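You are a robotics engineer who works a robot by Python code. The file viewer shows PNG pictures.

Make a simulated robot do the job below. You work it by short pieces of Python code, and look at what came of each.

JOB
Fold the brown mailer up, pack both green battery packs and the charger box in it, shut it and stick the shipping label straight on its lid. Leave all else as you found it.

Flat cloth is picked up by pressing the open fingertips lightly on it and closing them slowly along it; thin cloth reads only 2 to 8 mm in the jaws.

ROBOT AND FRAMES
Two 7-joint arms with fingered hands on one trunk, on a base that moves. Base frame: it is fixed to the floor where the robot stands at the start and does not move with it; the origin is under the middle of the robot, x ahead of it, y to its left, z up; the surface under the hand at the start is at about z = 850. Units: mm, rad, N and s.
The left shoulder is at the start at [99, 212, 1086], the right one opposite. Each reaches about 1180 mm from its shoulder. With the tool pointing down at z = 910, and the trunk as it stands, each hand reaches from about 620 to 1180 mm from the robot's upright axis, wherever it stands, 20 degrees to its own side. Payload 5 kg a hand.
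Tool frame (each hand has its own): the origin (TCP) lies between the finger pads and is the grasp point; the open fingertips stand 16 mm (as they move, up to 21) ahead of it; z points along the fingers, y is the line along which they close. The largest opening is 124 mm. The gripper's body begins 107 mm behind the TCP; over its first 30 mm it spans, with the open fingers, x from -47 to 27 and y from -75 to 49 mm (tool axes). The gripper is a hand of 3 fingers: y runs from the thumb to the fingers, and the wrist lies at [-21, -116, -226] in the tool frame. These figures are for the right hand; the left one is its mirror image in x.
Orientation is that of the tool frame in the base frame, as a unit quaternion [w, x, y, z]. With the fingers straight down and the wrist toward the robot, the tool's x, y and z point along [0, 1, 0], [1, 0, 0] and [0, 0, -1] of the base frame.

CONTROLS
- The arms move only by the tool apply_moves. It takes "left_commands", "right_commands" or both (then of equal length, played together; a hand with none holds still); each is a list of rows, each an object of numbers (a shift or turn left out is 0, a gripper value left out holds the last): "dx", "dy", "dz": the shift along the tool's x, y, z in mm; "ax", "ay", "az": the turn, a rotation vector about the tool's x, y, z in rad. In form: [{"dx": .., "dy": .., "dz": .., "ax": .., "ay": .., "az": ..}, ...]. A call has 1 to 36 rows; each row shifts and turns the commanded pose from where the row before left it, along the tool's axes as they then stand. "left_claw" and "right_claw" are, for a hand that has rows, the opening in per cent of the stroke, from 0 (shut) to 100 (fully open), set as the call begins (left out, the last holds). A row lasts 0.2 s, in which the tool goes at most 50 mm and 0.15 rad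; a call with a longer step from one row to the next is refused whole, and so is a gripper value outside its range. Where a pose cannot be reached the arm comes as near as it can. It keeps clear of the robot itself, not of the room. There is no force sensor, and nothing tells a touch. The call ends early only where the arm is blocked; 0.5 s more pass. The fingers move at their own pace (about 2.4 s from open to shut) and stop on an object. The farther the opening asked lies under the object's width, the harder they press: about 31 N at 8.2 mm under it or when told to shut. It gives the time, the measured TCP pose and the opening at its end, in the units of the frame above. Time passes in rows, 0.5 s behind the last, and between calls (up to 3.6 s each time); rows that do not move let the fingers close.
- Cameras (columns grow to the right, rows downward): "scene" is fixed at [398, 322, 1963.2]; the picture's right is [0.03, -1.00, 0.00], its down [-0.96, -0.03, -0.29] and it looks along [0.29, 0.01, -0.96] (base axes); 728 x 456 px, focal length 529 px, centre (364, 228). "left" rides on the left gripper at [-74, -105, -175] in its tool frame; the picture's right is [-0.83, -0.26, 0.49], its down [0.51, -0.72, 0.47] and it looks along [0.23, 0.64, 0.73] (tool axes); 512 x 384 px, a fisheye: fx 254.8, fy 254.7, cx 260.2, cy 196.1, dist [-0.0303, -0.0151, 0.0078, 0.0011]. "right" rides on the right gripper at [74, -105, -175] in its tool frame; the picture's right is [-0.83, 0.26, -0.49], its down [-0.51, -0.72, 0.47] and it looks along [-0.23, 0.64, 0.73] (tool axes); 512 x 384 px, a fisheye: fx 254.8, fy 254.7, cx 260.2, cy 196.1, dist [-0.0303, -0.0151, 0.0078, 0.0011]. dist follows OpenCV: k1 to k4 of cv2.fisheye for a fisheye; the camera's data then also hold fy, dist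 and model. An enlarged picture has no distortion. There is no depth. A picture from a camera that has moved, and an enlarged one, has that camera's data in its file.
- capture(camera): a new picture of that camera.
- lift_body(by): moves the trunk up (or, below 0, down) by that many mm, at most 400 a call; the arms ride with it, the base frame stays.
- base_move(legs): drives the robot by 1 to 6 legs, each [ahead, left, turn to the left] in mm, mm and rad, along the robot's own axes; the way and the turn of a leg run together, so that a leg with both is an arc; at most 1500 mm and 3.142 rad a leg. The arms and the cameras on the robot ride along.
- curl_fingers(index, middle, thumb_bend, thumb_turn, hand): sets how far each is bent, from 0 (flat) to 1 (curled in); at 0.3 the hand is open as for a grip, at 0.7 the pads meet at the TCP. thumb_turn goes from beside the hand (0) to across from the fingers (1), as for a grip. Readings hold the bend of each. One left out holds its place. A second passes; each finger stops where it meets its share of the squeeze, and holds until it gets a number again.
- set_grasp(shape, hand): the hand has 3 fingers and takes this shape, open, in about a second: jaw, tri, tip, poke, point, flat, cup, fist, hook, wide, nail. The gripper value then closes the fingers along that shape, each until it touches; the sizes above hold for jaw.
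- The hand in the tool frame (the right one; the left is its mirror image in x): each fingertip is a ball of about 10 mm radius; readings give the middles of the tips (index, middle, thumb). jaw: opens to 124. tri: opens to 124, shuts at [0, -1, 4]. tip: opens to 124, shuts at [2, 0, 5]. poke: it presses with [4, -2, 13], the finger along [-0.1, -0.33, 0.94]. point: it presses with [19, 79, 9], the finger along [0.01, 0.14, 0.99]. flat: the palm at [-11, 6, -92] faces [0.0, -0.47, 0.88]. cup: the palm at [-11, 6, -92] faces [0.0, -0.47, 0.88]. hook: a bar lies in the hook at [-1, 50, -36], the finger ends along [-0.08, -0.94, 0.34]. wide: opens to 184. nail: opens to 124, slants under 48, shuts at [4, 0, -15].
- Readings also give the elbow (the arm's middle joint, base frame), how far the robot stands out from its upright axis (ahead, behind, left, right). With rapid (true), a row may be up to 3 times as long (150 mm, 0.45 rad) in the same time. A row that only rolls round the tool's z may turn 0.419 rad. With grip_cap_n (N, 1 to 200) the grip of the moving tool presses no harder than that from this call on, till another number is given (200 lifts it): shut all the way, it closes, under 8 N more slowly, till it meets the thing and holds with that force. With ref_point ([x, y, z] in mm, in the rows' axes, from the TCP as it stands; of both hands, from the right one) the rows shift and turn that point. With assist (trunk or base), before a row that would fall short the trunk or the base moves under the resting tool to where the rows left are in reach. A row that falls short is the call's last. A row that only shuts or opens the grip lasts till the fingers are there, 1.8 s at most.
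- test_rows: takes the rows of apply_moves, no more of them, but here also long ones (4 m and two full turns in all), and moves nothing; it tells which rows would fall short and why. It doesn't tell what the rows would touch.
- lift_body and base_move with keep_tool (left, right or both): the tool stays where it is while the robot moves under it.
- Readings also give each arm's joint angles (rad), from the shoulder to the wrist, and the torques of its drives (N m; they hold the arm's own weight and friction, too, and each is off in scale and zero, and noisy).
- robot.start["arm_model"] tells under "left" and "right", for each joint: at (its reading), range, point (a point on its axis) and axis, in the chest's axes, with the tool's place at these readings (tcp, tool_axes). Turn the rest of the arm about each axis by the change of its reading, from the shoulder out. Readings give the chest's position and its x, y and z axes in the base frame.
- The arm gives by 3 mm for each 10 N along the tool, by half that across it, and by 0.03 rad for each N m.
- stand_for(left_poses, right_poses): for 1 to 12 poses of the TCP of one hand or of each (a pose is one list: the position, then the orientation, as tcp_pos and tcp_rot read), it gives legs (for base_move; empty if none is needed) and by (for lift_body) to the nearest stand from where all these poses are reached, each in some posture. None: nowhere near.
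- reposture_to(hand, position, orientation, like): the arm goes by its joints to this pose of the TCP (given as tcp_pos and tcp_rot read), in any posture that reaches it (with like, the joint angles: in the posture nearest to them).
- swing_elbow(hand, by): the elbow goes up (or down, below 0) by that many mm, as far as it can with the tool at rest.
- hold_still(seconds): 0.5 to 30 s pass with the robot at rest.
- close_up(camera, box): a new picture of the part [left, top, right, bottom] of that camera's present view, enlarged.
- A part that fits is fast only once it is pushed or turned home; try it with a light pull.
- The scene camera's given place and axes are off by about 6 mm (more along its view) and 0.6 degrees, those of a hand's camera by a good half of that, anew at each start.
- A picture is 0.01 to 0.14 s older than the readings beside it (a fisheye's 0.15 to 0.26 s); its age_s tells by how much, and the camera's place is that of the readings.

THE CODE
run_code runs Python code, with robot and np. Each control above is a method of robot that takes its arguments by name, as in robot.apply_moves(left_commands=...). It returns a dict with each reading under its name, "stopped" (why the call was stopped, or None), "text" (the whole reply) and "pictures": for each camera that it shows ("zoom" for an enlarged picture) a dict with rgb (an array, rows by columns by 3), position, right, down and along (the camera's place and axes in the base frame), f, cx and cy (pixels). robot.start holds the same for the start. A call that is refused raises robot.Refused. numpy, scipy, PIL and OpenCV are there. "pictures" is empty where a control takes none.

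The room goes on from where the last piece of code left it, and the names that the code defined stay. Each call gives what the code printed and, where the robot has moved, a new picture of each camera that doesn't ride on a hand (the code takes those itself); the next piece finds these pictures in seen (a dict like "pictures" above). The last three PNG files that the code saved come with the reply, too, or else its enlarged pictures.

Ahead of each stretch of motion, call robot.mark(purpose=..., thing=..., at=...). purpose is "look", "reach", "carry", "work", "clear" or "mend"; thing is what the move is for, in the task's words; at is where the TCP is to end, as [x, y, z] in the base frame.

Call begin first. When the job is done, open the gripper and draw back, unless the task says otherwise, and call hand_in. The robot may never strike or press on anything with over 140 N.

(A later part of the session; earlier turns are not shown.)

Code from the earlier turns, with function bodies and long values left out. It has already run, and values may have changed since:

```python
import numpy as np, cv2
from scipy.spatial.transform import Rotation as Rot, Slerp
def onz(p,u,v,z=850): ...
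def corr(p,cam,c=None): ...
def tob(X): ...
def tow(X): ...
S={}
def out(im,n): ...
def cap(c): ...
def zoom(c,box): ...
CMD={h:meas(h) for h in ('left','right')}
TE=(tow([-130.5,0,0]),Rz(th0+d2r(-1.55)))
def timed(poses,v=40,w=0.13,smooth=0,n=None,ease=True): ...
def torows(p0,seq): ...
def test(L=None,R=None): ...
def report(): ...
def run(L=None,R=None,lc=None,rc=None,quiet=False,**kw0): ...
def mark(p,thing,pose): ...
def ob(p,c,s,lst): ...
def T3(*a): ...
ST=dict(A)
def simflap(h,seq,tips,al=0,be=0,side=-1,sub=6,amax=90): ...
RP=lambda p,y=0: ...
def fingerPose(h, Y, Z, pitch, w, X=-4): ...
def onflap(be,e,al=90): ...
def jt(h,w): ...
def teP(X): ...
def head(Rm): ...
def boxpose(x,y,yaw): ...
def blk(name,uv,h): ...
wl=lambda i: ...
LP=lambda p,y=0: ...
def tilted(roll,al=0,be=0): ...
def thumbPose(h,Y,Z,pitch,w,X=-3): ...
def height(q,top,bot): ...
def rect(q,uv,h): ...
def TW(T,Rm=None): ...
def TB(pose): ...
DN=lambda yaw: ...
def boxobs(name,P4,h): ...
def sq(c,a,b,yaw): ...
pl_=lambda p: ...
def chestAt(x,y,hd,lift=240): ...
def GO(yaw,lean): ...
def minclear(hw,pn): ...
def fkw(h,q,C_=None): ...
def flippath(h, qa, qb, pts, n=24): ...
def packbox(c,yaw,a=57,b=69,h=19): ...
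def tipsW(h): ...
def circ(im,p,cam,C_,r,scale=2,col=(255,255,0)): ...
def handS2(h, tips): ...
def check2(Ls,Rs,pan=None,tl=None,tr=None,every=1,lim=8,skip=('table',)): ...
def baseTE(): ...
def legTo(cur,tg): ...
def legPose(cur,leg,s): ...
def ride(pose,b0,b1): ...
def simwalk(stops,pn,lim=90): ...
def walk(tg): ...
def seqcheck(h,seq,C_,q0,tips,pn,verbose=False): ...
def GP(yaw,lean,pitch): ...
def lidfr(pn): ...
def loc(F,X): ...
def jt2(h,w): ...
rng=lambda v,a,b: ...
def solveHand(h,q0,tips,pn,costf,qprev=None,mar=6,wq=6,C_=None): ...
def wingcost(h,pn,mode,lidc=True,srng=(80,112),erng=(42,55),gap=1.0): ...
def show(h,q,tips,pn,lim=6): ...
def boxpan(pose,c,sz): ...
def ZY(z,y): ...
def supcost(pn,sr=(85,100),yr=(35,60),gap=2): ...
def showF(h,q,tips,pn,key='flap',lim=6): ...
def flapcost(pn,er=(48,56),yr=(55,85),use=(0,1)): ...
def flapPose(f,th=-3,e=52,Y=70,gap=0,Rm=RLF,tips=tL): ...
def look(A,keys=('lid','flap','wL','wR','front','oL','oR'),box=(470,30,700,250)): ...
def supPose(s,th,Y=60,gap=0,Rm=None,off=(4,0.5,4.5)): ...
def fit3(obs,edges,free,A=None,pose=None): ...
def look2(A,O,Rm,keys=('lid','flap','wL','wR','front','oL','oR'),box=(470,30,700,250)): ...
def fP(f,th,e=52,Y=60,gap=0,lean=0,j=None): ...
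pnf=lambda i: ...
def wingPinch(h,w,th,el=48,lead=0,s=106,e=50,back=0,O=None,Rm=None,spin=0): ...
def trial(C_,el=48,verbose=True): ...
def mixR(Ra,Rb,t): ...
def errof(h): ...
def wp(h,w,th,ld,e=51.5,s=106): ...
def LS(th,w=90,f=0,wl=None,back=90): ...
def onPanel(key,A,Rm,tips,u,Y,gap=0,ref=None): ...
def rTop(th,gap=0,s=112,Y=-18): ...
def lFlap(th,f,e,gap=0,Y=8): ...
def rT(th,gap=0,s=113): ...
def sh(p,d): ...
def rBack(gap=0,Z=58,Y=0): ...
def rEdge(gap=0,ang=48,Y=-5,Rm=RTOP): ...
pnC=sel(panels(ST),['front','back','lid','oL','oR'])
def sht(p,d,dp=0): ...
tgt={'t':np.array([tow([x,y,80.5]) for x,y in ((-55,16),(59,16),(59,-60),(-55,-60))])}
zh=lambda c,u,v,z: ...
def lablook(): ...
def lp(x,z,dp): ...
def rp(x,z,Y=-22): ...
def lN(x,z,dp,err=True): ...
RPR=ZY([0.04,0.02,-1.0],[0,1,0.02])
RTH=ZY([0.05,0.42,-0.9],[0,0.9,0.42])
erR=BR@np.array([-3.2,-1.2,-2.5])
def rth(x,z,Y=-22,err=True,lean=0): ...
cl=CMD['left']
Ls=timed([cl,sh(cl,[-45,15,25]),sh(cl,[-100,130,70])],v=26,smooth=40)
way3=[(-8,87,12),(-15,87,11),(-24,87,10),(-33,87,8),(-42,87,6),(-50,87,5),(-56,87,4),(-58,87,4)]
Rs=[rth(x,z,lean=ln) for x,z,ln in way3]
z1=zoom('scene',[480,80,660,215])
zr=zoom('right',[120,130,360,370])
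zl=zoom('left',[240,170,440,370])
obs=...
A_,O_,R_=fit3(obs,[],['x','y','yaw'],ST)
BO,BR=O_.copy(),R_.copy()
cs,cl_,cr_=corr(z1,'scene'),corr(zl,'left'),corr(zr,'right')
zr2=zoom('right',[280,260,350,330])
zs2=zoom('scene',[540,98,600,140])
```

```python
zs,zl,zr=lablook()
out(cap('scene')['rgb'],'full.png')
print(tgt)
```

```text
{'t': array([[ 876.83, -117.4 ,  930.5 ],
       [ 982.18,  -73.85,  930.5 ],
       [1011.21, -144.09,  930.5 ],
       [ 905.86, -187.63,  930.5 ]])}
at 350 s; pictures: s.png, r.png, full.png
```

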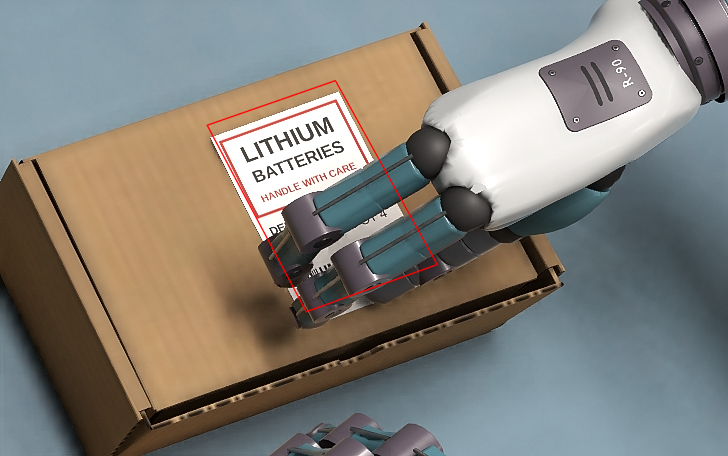

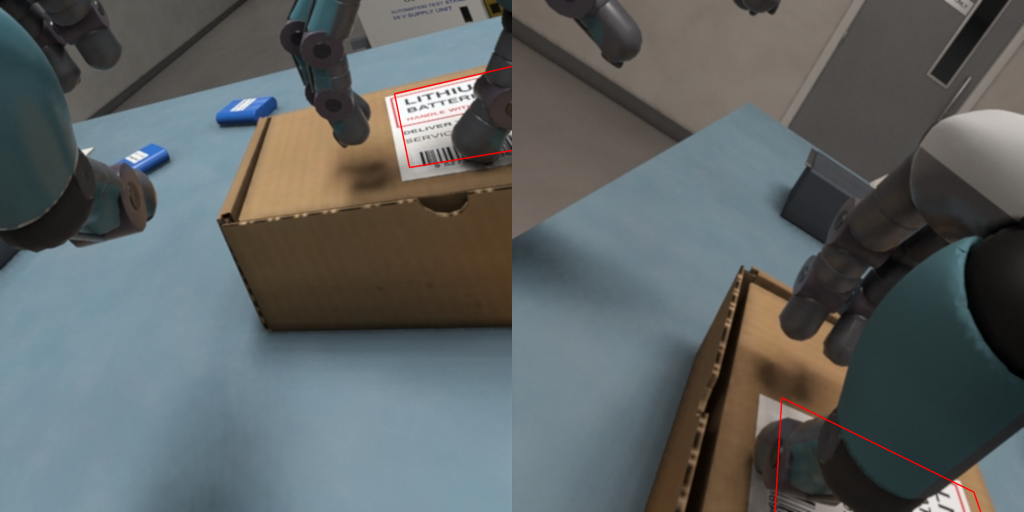

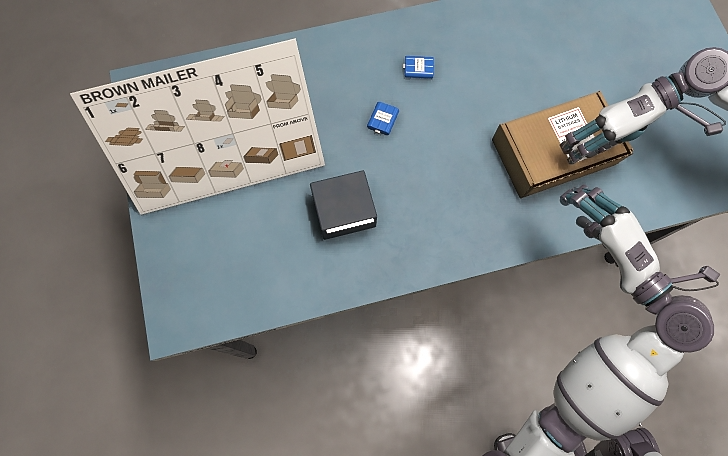

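```python
z1=zoom('scene',[195,110,330,205]); out(z1['rgb'],'a.png')
z2=zoom('scene',[545,95,605,140]); out(z2['rgb'],'b.png')
z3=zoom('left',[330,190,450,280]); out(z3['rgb'],'c.png')
```

```text
at 350 s; pictures: a.png, b.png, c.png
```

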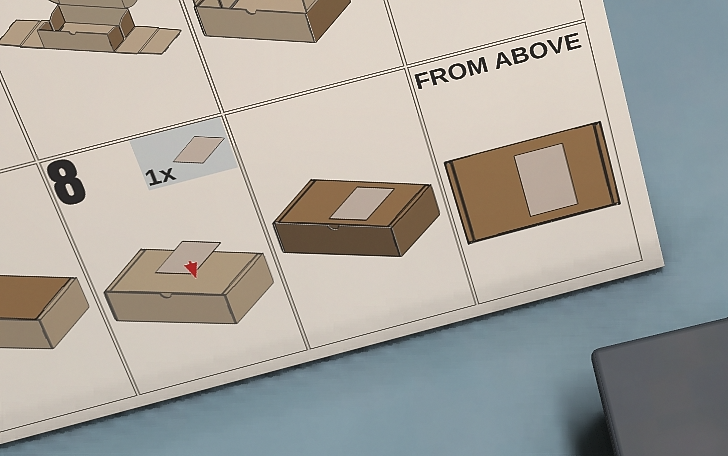

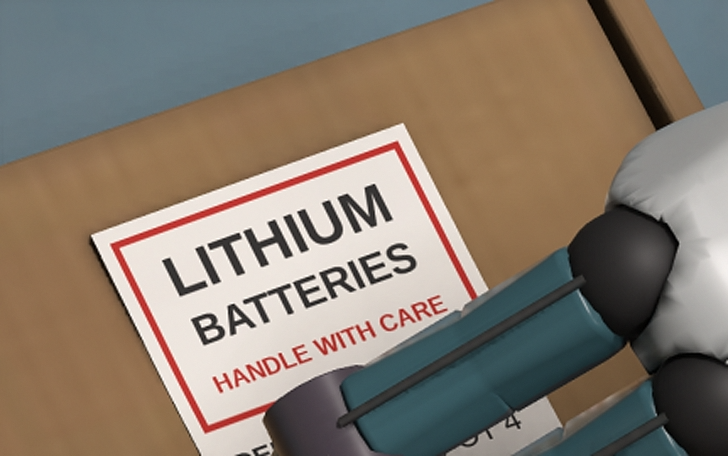

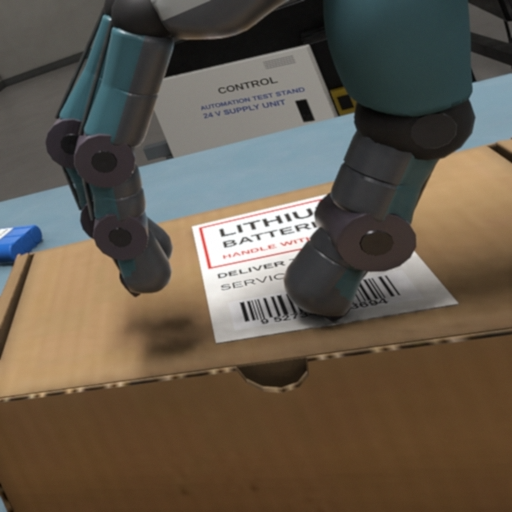

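```python
cur=CMD['right']
print(tob(cur[0]).round(1), S['right_fingertips'])
tips=np.array(S['right_fingertips'])
print((tips@RPR.T).round(1))
Rz=lambda a: Rot.from_euler('z',a,degrees=True).as_matrix()
for a in (0,8,12,16):
    print(a,(tips@(Rz(a)@RPR).T).round(1).tolist())
p1=sh(cur,[1,0,9])
seg1=timed([cur,p1,rp(-36,103),rp(-34,91.5)],v=14,w=0.12,smooth=0)
seg2=timed([rp(-34,91.5),rp(38,91.5)],v=10)
print(len(seg1),len(seg2))
test(R=seg1+seg2)
check2(None,seg1+seg2,pnC,lim=12,every=2)
```

```text
[-49.6   3.2 104.6] [[8.9, 28.1, 5.0], [-14.7, 27.3, 5.8], [0.0, -30.1, 3.4]]
[[ -8.7  28.2  -4.8]
 [ 14.9  27.4  -4.7]
 [  0.1 -30.   -4. ]]
0 [[-8.7, 28.2, -4.8], [14.9, 27.4, -4.7], [0.1, -30.0, -4.0]]
8 [[-12.5, 26.7, -4.8], [11.0, 29.2, -4.7], [4.3, -29.7, -4.0]]
12 [[-14.4, 25.8, -4.8], [8.9, 29.9, -4.7], [6.4, -29.3, -4.0]]
16 [[-16.1, 24.7, -4.8], [6.8, 30.4, -4.7], [8.4, -28.8, -4.0]]
7 9
every row is in reach
right fingertips at the last pose, as now bent (base frame): [[954.0, -96.0, 936.0], [976.0, -87.0, 937.0], [984.0, -147.0, 936.0]]
0 L 0/0.20  | R 0/0.98 thumb-lid:8 thumb_tip-lid:6
2 L 0/0.20  | R 0/0.99 thumb_tip-lid:10
4 L 0/0.20  | R 0/0.95 thumb_tip-lid:12
6 L 0/0.20  | R 0/0.94 index-lid:3 index_tip-lid:-0 middle-lid:4 middle_tip-lid:-0 thumb-lid:5 thumb_tip-lid:0
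8 L 0/0.20  | R 0/0.93 index-lid:3 index_tip-lid:-0 middle-lid:4 middle_tip-lid:-0 thumb-lid:5 thumb_tip-lid:0
10 L 0/0.20  | R 0/0.89 index-lid:3 index_tip-lid:-1 middle-lid:4 middle_tip-lid:-1 thumb-lid:4 thumb_tip-lid:0
12 L 0/0.20  | R 0/0.85 index-lid:3 index_tip-lid:-1 middle-lid:3 middle_tip-lid:-1 thumb-lid:4 thumb_tip-lid:0
14 L 0/0.20  | R 0/0.82 index-lid:3 index_tip-lid:-1 middle-lid:3 middle_tip-lid:-1 thumb-lid:4 thumb_tip-lid:-0
15 L 0/0.20  | R 0/0.81 index-lid:3 index_tip-lid:-1 middle-lid:3 middle_tip-lid:-1 thumb-lid:4 thumb_tip-lid:-0
at 350 s; pictures: scene
```

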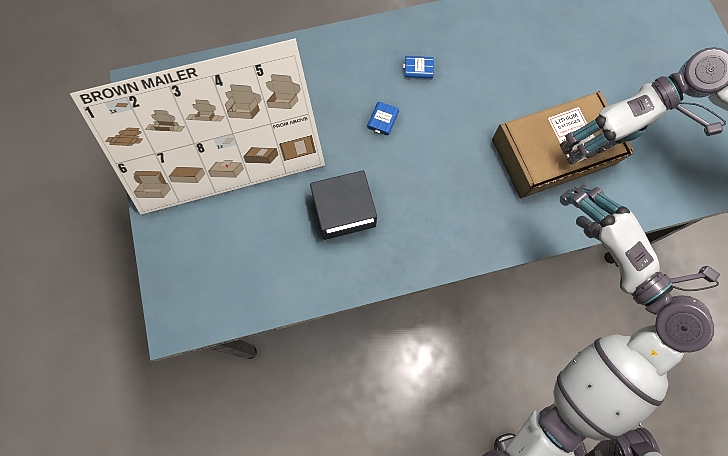

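```python
def rp2(x,z,a,Y=-21.3): return (tow([x,Y,z])-erR,BR@Rz(a)@RPR)
cur=CMD['right']
p1=sh(cur,[1,0,8])
pa=rp2(-38,102,8); pb=rp2(-35,91.5,9); pc=rp2(41,91.5,12); pd=rp2(41.5,90.5,12)
seg1=timed([cur,p1,pa,pb],v=12,w=0.11,smooth=0)
seg2=timed([pb,pc],v=10)
seq=seg1+seg2+[pd,pd,pd]
print(len(seg1),len(seg2))
r=robot.test_rows(right_commands=torows(CMD['right'],seq)); print(r['text'])
if 'every row is in reach' in r['text']:
    mark('work','shipping label: rub its far end down on the lid',pd)
    run(R=seq)
    zs,zl,zr=lablook()
    z3=zoom('left',[330,180,470,285]); out(z3['rgb'],'c.png')
```

```text
7 9
every row is in reach
right fingertips at the last pose, as now bent (base frame): [[953.0, -98.0, 935.0], [973.0, -85.0, 936.0], [993.0, -142.0, 935.0]]
["right joints allow a turn about the tool's z of: [0.873, -0.698]"]
left tcp [-176.6  109.1  189.8] err [-2.4  1.1  1.4] [-0.2 -0.3  0.3] w 46.1 bend [0.54, 0.54, 0.55, 1.0]
   tips [[-149.3, 111.2, 213.4], [-156.8, 135.0, 209.4], [-194.9, 99.5, 161.3]] 
   q [0.454, 0.3, -0.759, 2.316, -0.995, -1.464, 1.086] tq [18.62, 1.41, 10.33, 13.04, -1.29, 1.03, 0.54]
right tcp [ 39.3 -21.6  96.6] err [-5.4 -1.5  3.6] [-0.6  0.2 -0.5] w 34.8 bend [0.58, 0.58, 0.59, 1.0]
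   tips [[25.1, 4.3, 91.6], [48.4, 8.2, 91.6], [45.2, -50.3, 92.5]] 
   q [1.649, 0.335, -1.489, 0.922, -1.091, 1.286, 1.689] tq [35.11, -0.97, 10.81, 0.57, -0.18, -2.17, 0.16]
at 355 s; pictures: scene, s.png, r.png, c.png
```

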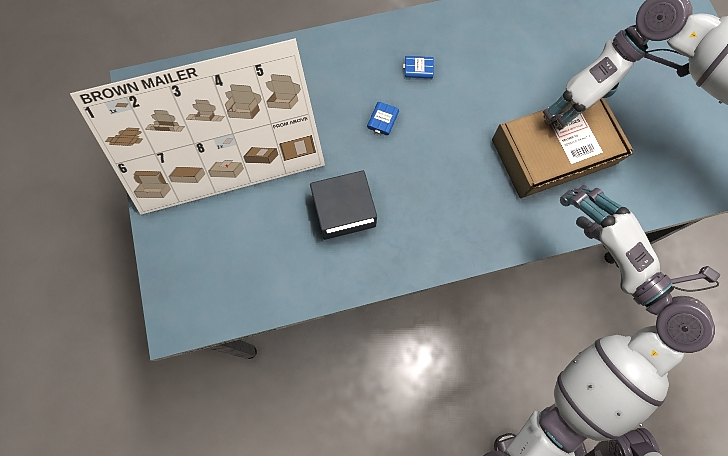

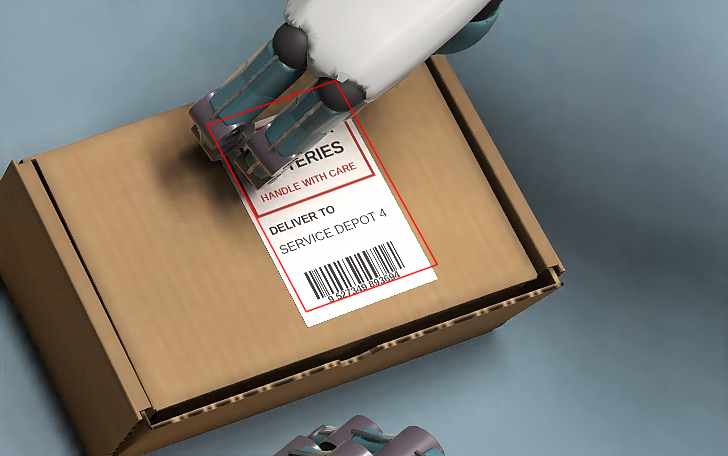

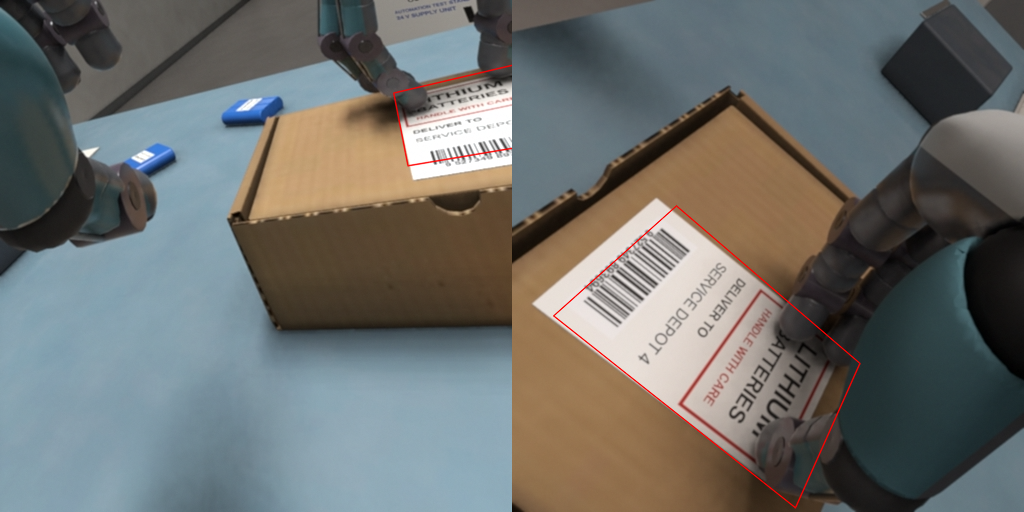

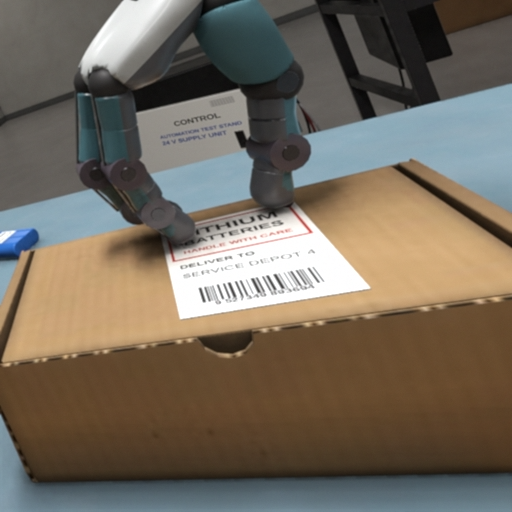

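```python
cur=CMD['right']
pe=sh(cur,[-8,-28,42])
seq=timed([cur,sh(cur,[-2,0,16]),pe],v=16,w=0.11,smooth=0)
print(len(seq))
mark('clear','shipping label: let go and draw back',pe)
run(R=seq)
zs=zoom('scene',[520,85,650,195]); out(zs['rgb'],'s.png')
z2=zoom('scene',[545,95,605,140]); out(z2['rgb'],'b.png')
zr=zoom('right',[130,110,330,310]); z3=zoom('left',[360,195,460,270]); out(np.hstack([z3['rgb'],zr['rgb']]),'c.png')
```

```text
5
["right joints allow a turn about the tool's z of: [0.873, -4.887]"]
left tcp [-175.8  107.8  190. ] err [-1.6 -0.2  1.6] [-0.1 -0.2  0.3] w 46.1 bend [0.54, 0.54, 0.55, 1.0]
   tips [[-148.4, 109.9, 213.6], [-155.9, 133.7, 209.6], [-194.1, 98.2, 161.5]] 
   q [0.456, 0.3, -0.759, 2.316, -0.995, -1.464, 1.086] tq [18.86, 0.63, 9.77, 12.84, -1.36, 0.93, 0.5]
right tcp [ 33.3 -50.1 132.1] err [-3.4 -2.  -2.9] [-0.2  0.  -0.5] w 33.0 bend [0.58, 0.58, 0.6, 1.0]
   tips [[19.1, -24.2, 127.3], [42.4, -20.3, 127.4], [39.2, -78.8, 127.8]] 
   q [1.682, 0.407, -1.475, 0.998, -1.079, 1.318, 1.712] tq [40.96, -1.95, 17.16, 2.18, 1.19, -0.79, 0.56]
at 356 s; pictures: scene, s.png, b.png, c.png
```

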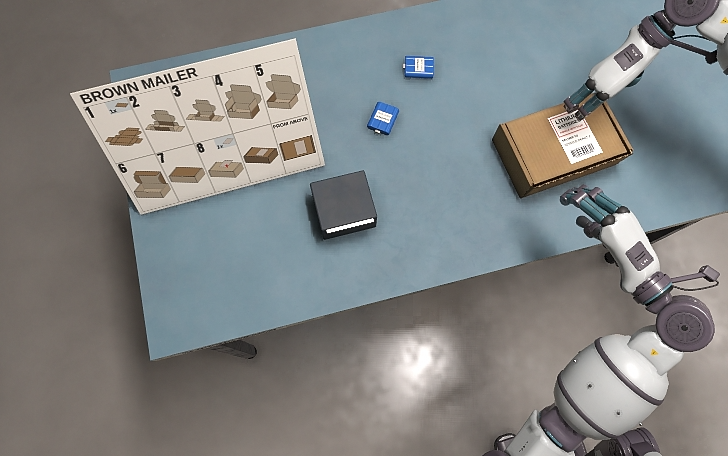

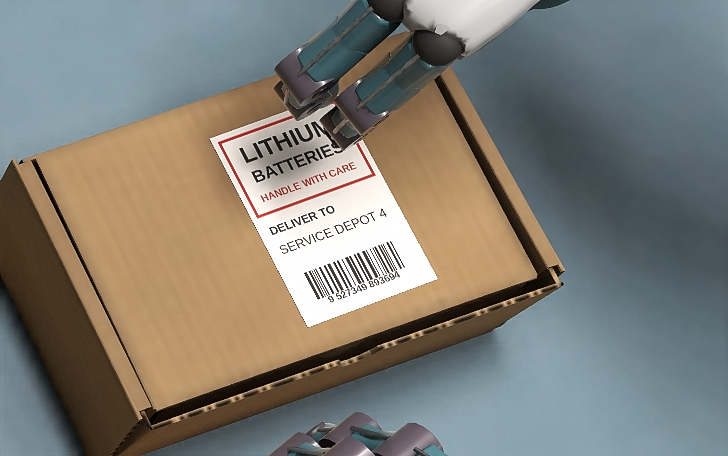

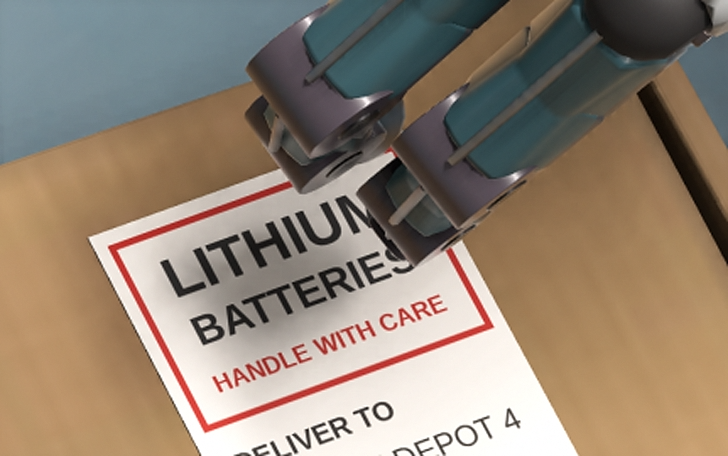

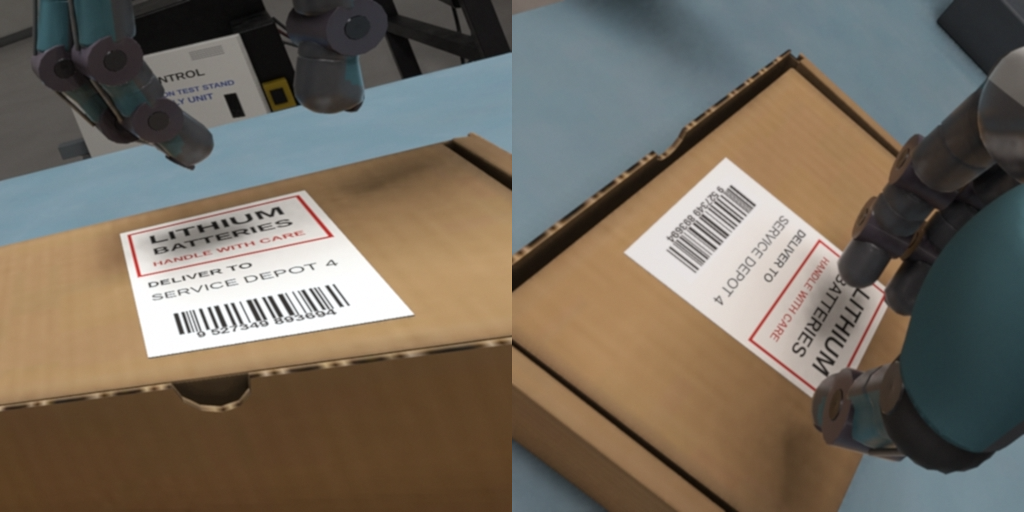

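```python
cur=CMD['right']; cl=CMD['left']
pe=(tow([-50,-230,215]),cur[1])
seqR=timed([cur,sh(cur,[-10,-50,35]),pe],v=30,w=0.11,smooth=0)
pl=sh(cl,[-5,25,25])
seqL=timed([cl,pl],n=len(seqR))
print(len(seqR))
test(L=seqL,R=seqR)
op_l=[[-9,71,4],[16,72,5],[0,-72,2]]; op_r=[[9,71,4],[-16,72,5],[0,-72,2]]
check2(seqL,seqR,pnC,tl=op_l,tr=op_r,lim=40,every=1,skip=())
```

```text
9
every row is in reach
left fingertips at the last pose, as now bent (base frame): [[736.0, -45.0, 1088.0], [721.0, -26.0, 1084.0], [698.0, -73.0, 1036.0]]
right fingertips at the last pose, as now bent (base frame): [[943.0, -328.0, 1058.0], [963.0, -314.0, 1059.0], [983.0, -370.0, 1059.0]]
0 L 0/0.19  | R 0/0.67 
1 L 0/0.18  | R 0/0.65 
2 L 0/0.17  | R 0/0.63 
3 L 0/0.17  | R 0/0.62 
4 L 0/0.16  | R 0/0.61 
5 L 0/0.15  | R 0/0.59 
6 L 0/0.14  | R 0/0.58 
7 L 0/0.13  | R 0/0.56 
8 L 0/0.13  | R 0/0.56
at 356 s; pictures: scene
```

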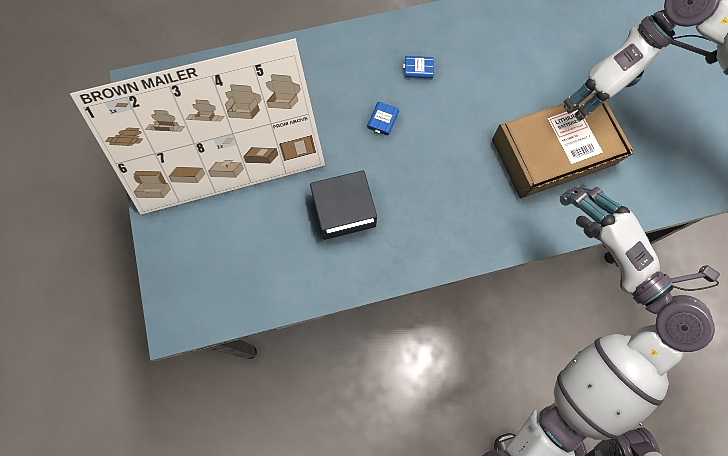

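```python
mark('clear','brown mailer: hands clear',pe)
run(L=[cl]*len(seqR),R=seqR,lc=100,rc=100)
zs=zoom('scene',[480,75,650,210]); out(zs['rgb'],'s.png')
z2=zoom('scene',[535,95,625,175]); out(z2['rgb'],'b.png')
a=cap('left')['rgb']; b=cap('right')['rgb']; out(np.hstack([a,b]),'c.png')
```

```text
["left joints allow a turn about the tool's z of: [5.934, -1.745]", "right joints allow a turn about the tool's z of: [1.047, -4.887]"]
left tcp [-175.9  109.1  189.6] err [-1.7  1.1  1.2] [-0.1 -0.2  0.3] w 118.0 bend [0.3, 0.3, 0.34, 0.98]
   tips [[-127.6, 121.4, 240.6], [-132.9, 145.6, 237.2], [-219.3, 88.9, 135.6]] 
   q [0.454, 0.3, -0.759, 2.318, -0.995, -1.466, 1.084] tq [18.71, 1.58, 9.87, 13.11, -1.38, 0.98, 0.54]
right tcp [ -54.2 -232.1  214.1] err [-4.2 -2.1 -0.9] [-0.2  0.  -0.4] w 114.6 bend [0.3, 0.31, 0.34, 0.98]
   tips [[-77.9, -163.9, 211.0], [-53.0, -158.5, 211.4], [-39.0, -303.9, 210.7]] 
   q [1.744, 0.785, -1.443, 1.29, -1.018, 1.442, 1.693] tq [35.4, 0.05, 19.17, 0.92, 1.15, -0.83, 0.55]
at 361 s; pictures: scene, s.png, b.png, c.png
```

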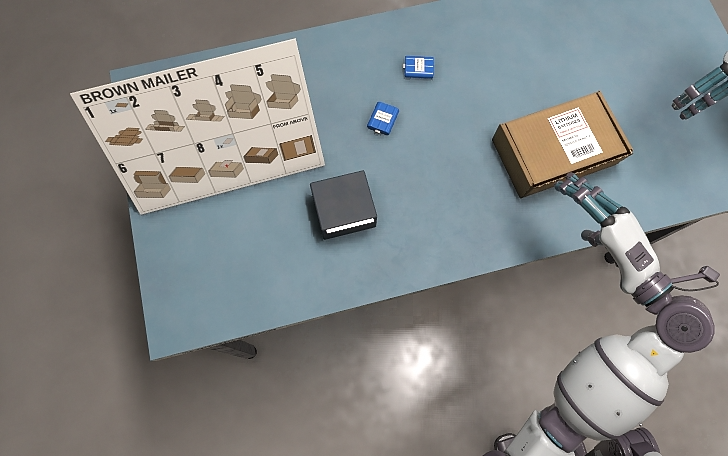

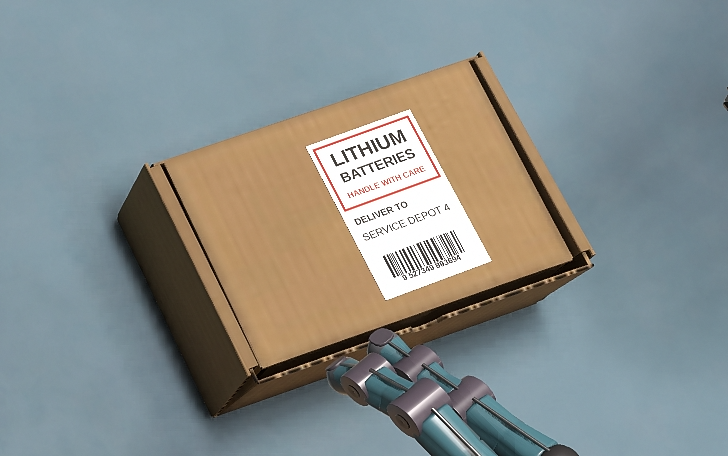

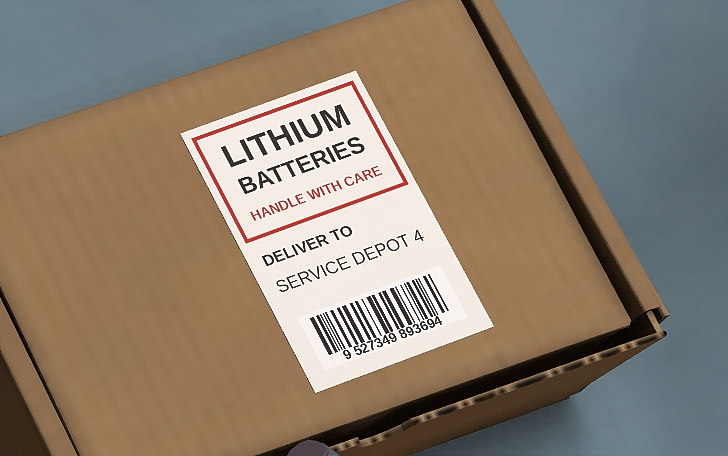

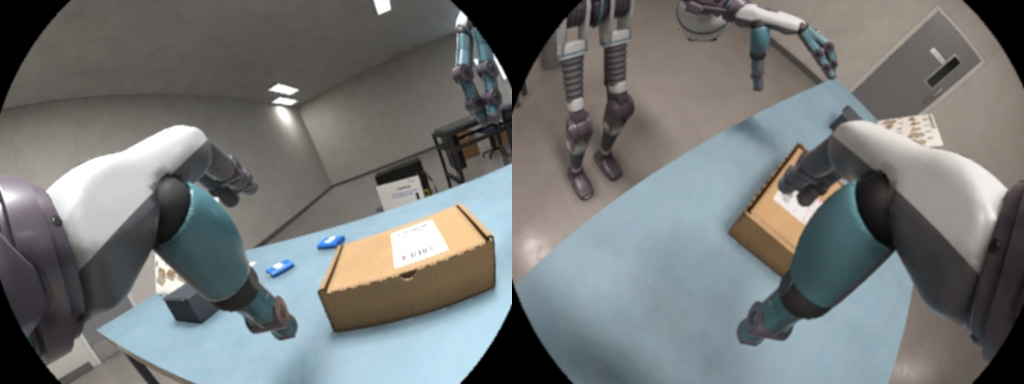

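```python
now=cap('scene'); st=robot.start['pictures']['scene']
out(np.vstack([st['rgb'],now['rgb']]),'cmp.png')
def onplane(p,uv,z):
    d=np.array(p['along'])+np.array(p['right'])*(uv[0]-p['cx'])/p['f']+np.array(p['down'])*(uv[1]-p['cy'])/p['f']
    o=np.array(p['position']); return o+d*(z-o[2])/d[2]
lab=[(306,146),(410,110),(492,260),(386,301)]; lid=[(165,164),(469,61),(575,260),(261,368)]
L_=np.array([tob(onplane(zs,u,930.5)) for u in lab]); D_=np.array([tob(onplane(zs,u,930.5)) for u in lid])
print(L_.round(1)); print(D_.round(1))
ang=lambda P:[round(float((np.degrees(np.arctan2(*(P[(i+1)%4]-P[i])[[1,0]]))+45)%90-45),1) for i in range(4)]
print('label',ang(L_),'lid',ang(D_))
def blue(im):
    im=im.astype(int); m=(im[...,2]>im[...,0]+90)&(im[...,2]>im[...,1]+55)
    from scipy import ndimage as ni
    l,n=ni.label(ni.binary_dilation(m,iterations=5)); return [np.round(ni.center_of_mass(m&(l==i+1)),1).tolist() for i in range(n) if (m&(l==i+1)).sum()>80]
print(blue(st['rgb']),blue(now['rgb']))
```

```text
[[ 59.2  30.8  80.5]
 [ 59.2 -44.   80.5]
 [-54.2 -43.7  80.5]
 [-56.1  31.9  80.5]]
[[ 79.2 121.4  80.5]
 [ 78.  -96.8  80.5]
 [-72.5 -92.8  80.5]
 [-69.5 125.   80.5]]
label [-0.0, -0.2, 1.4, -0.5] lid [-0.3, -1.5, -0.8, -1.4]
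[[66.8, 419.2], [117.1, 383.5]] [[66.8, 419.3], [117.1, 383.6]]
at 363 s; pictures: cmp.png
```

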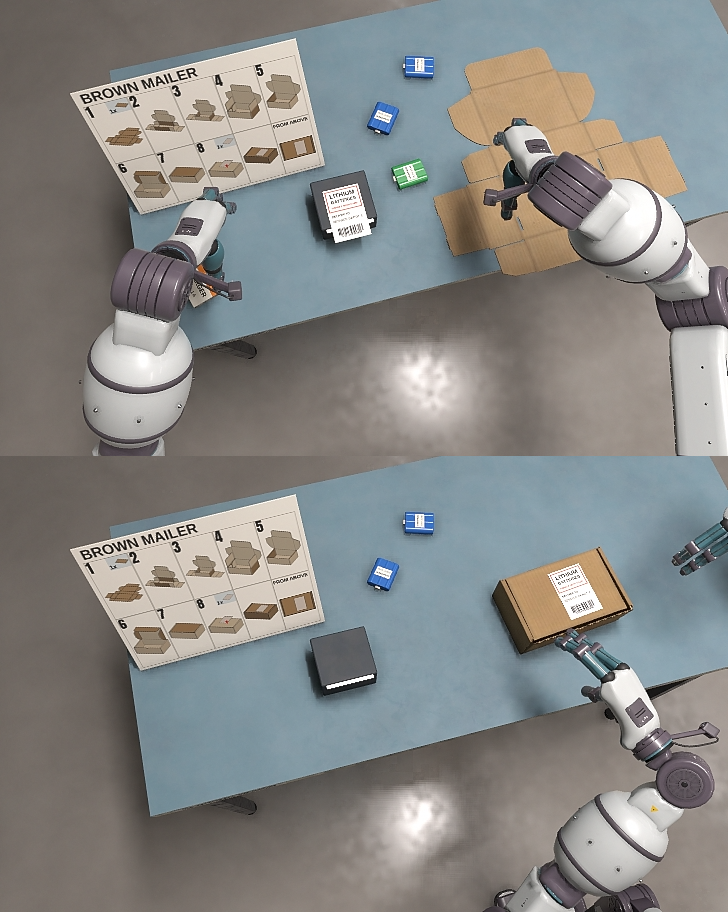

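Request:
hand_in()

```text
Handed in.
```

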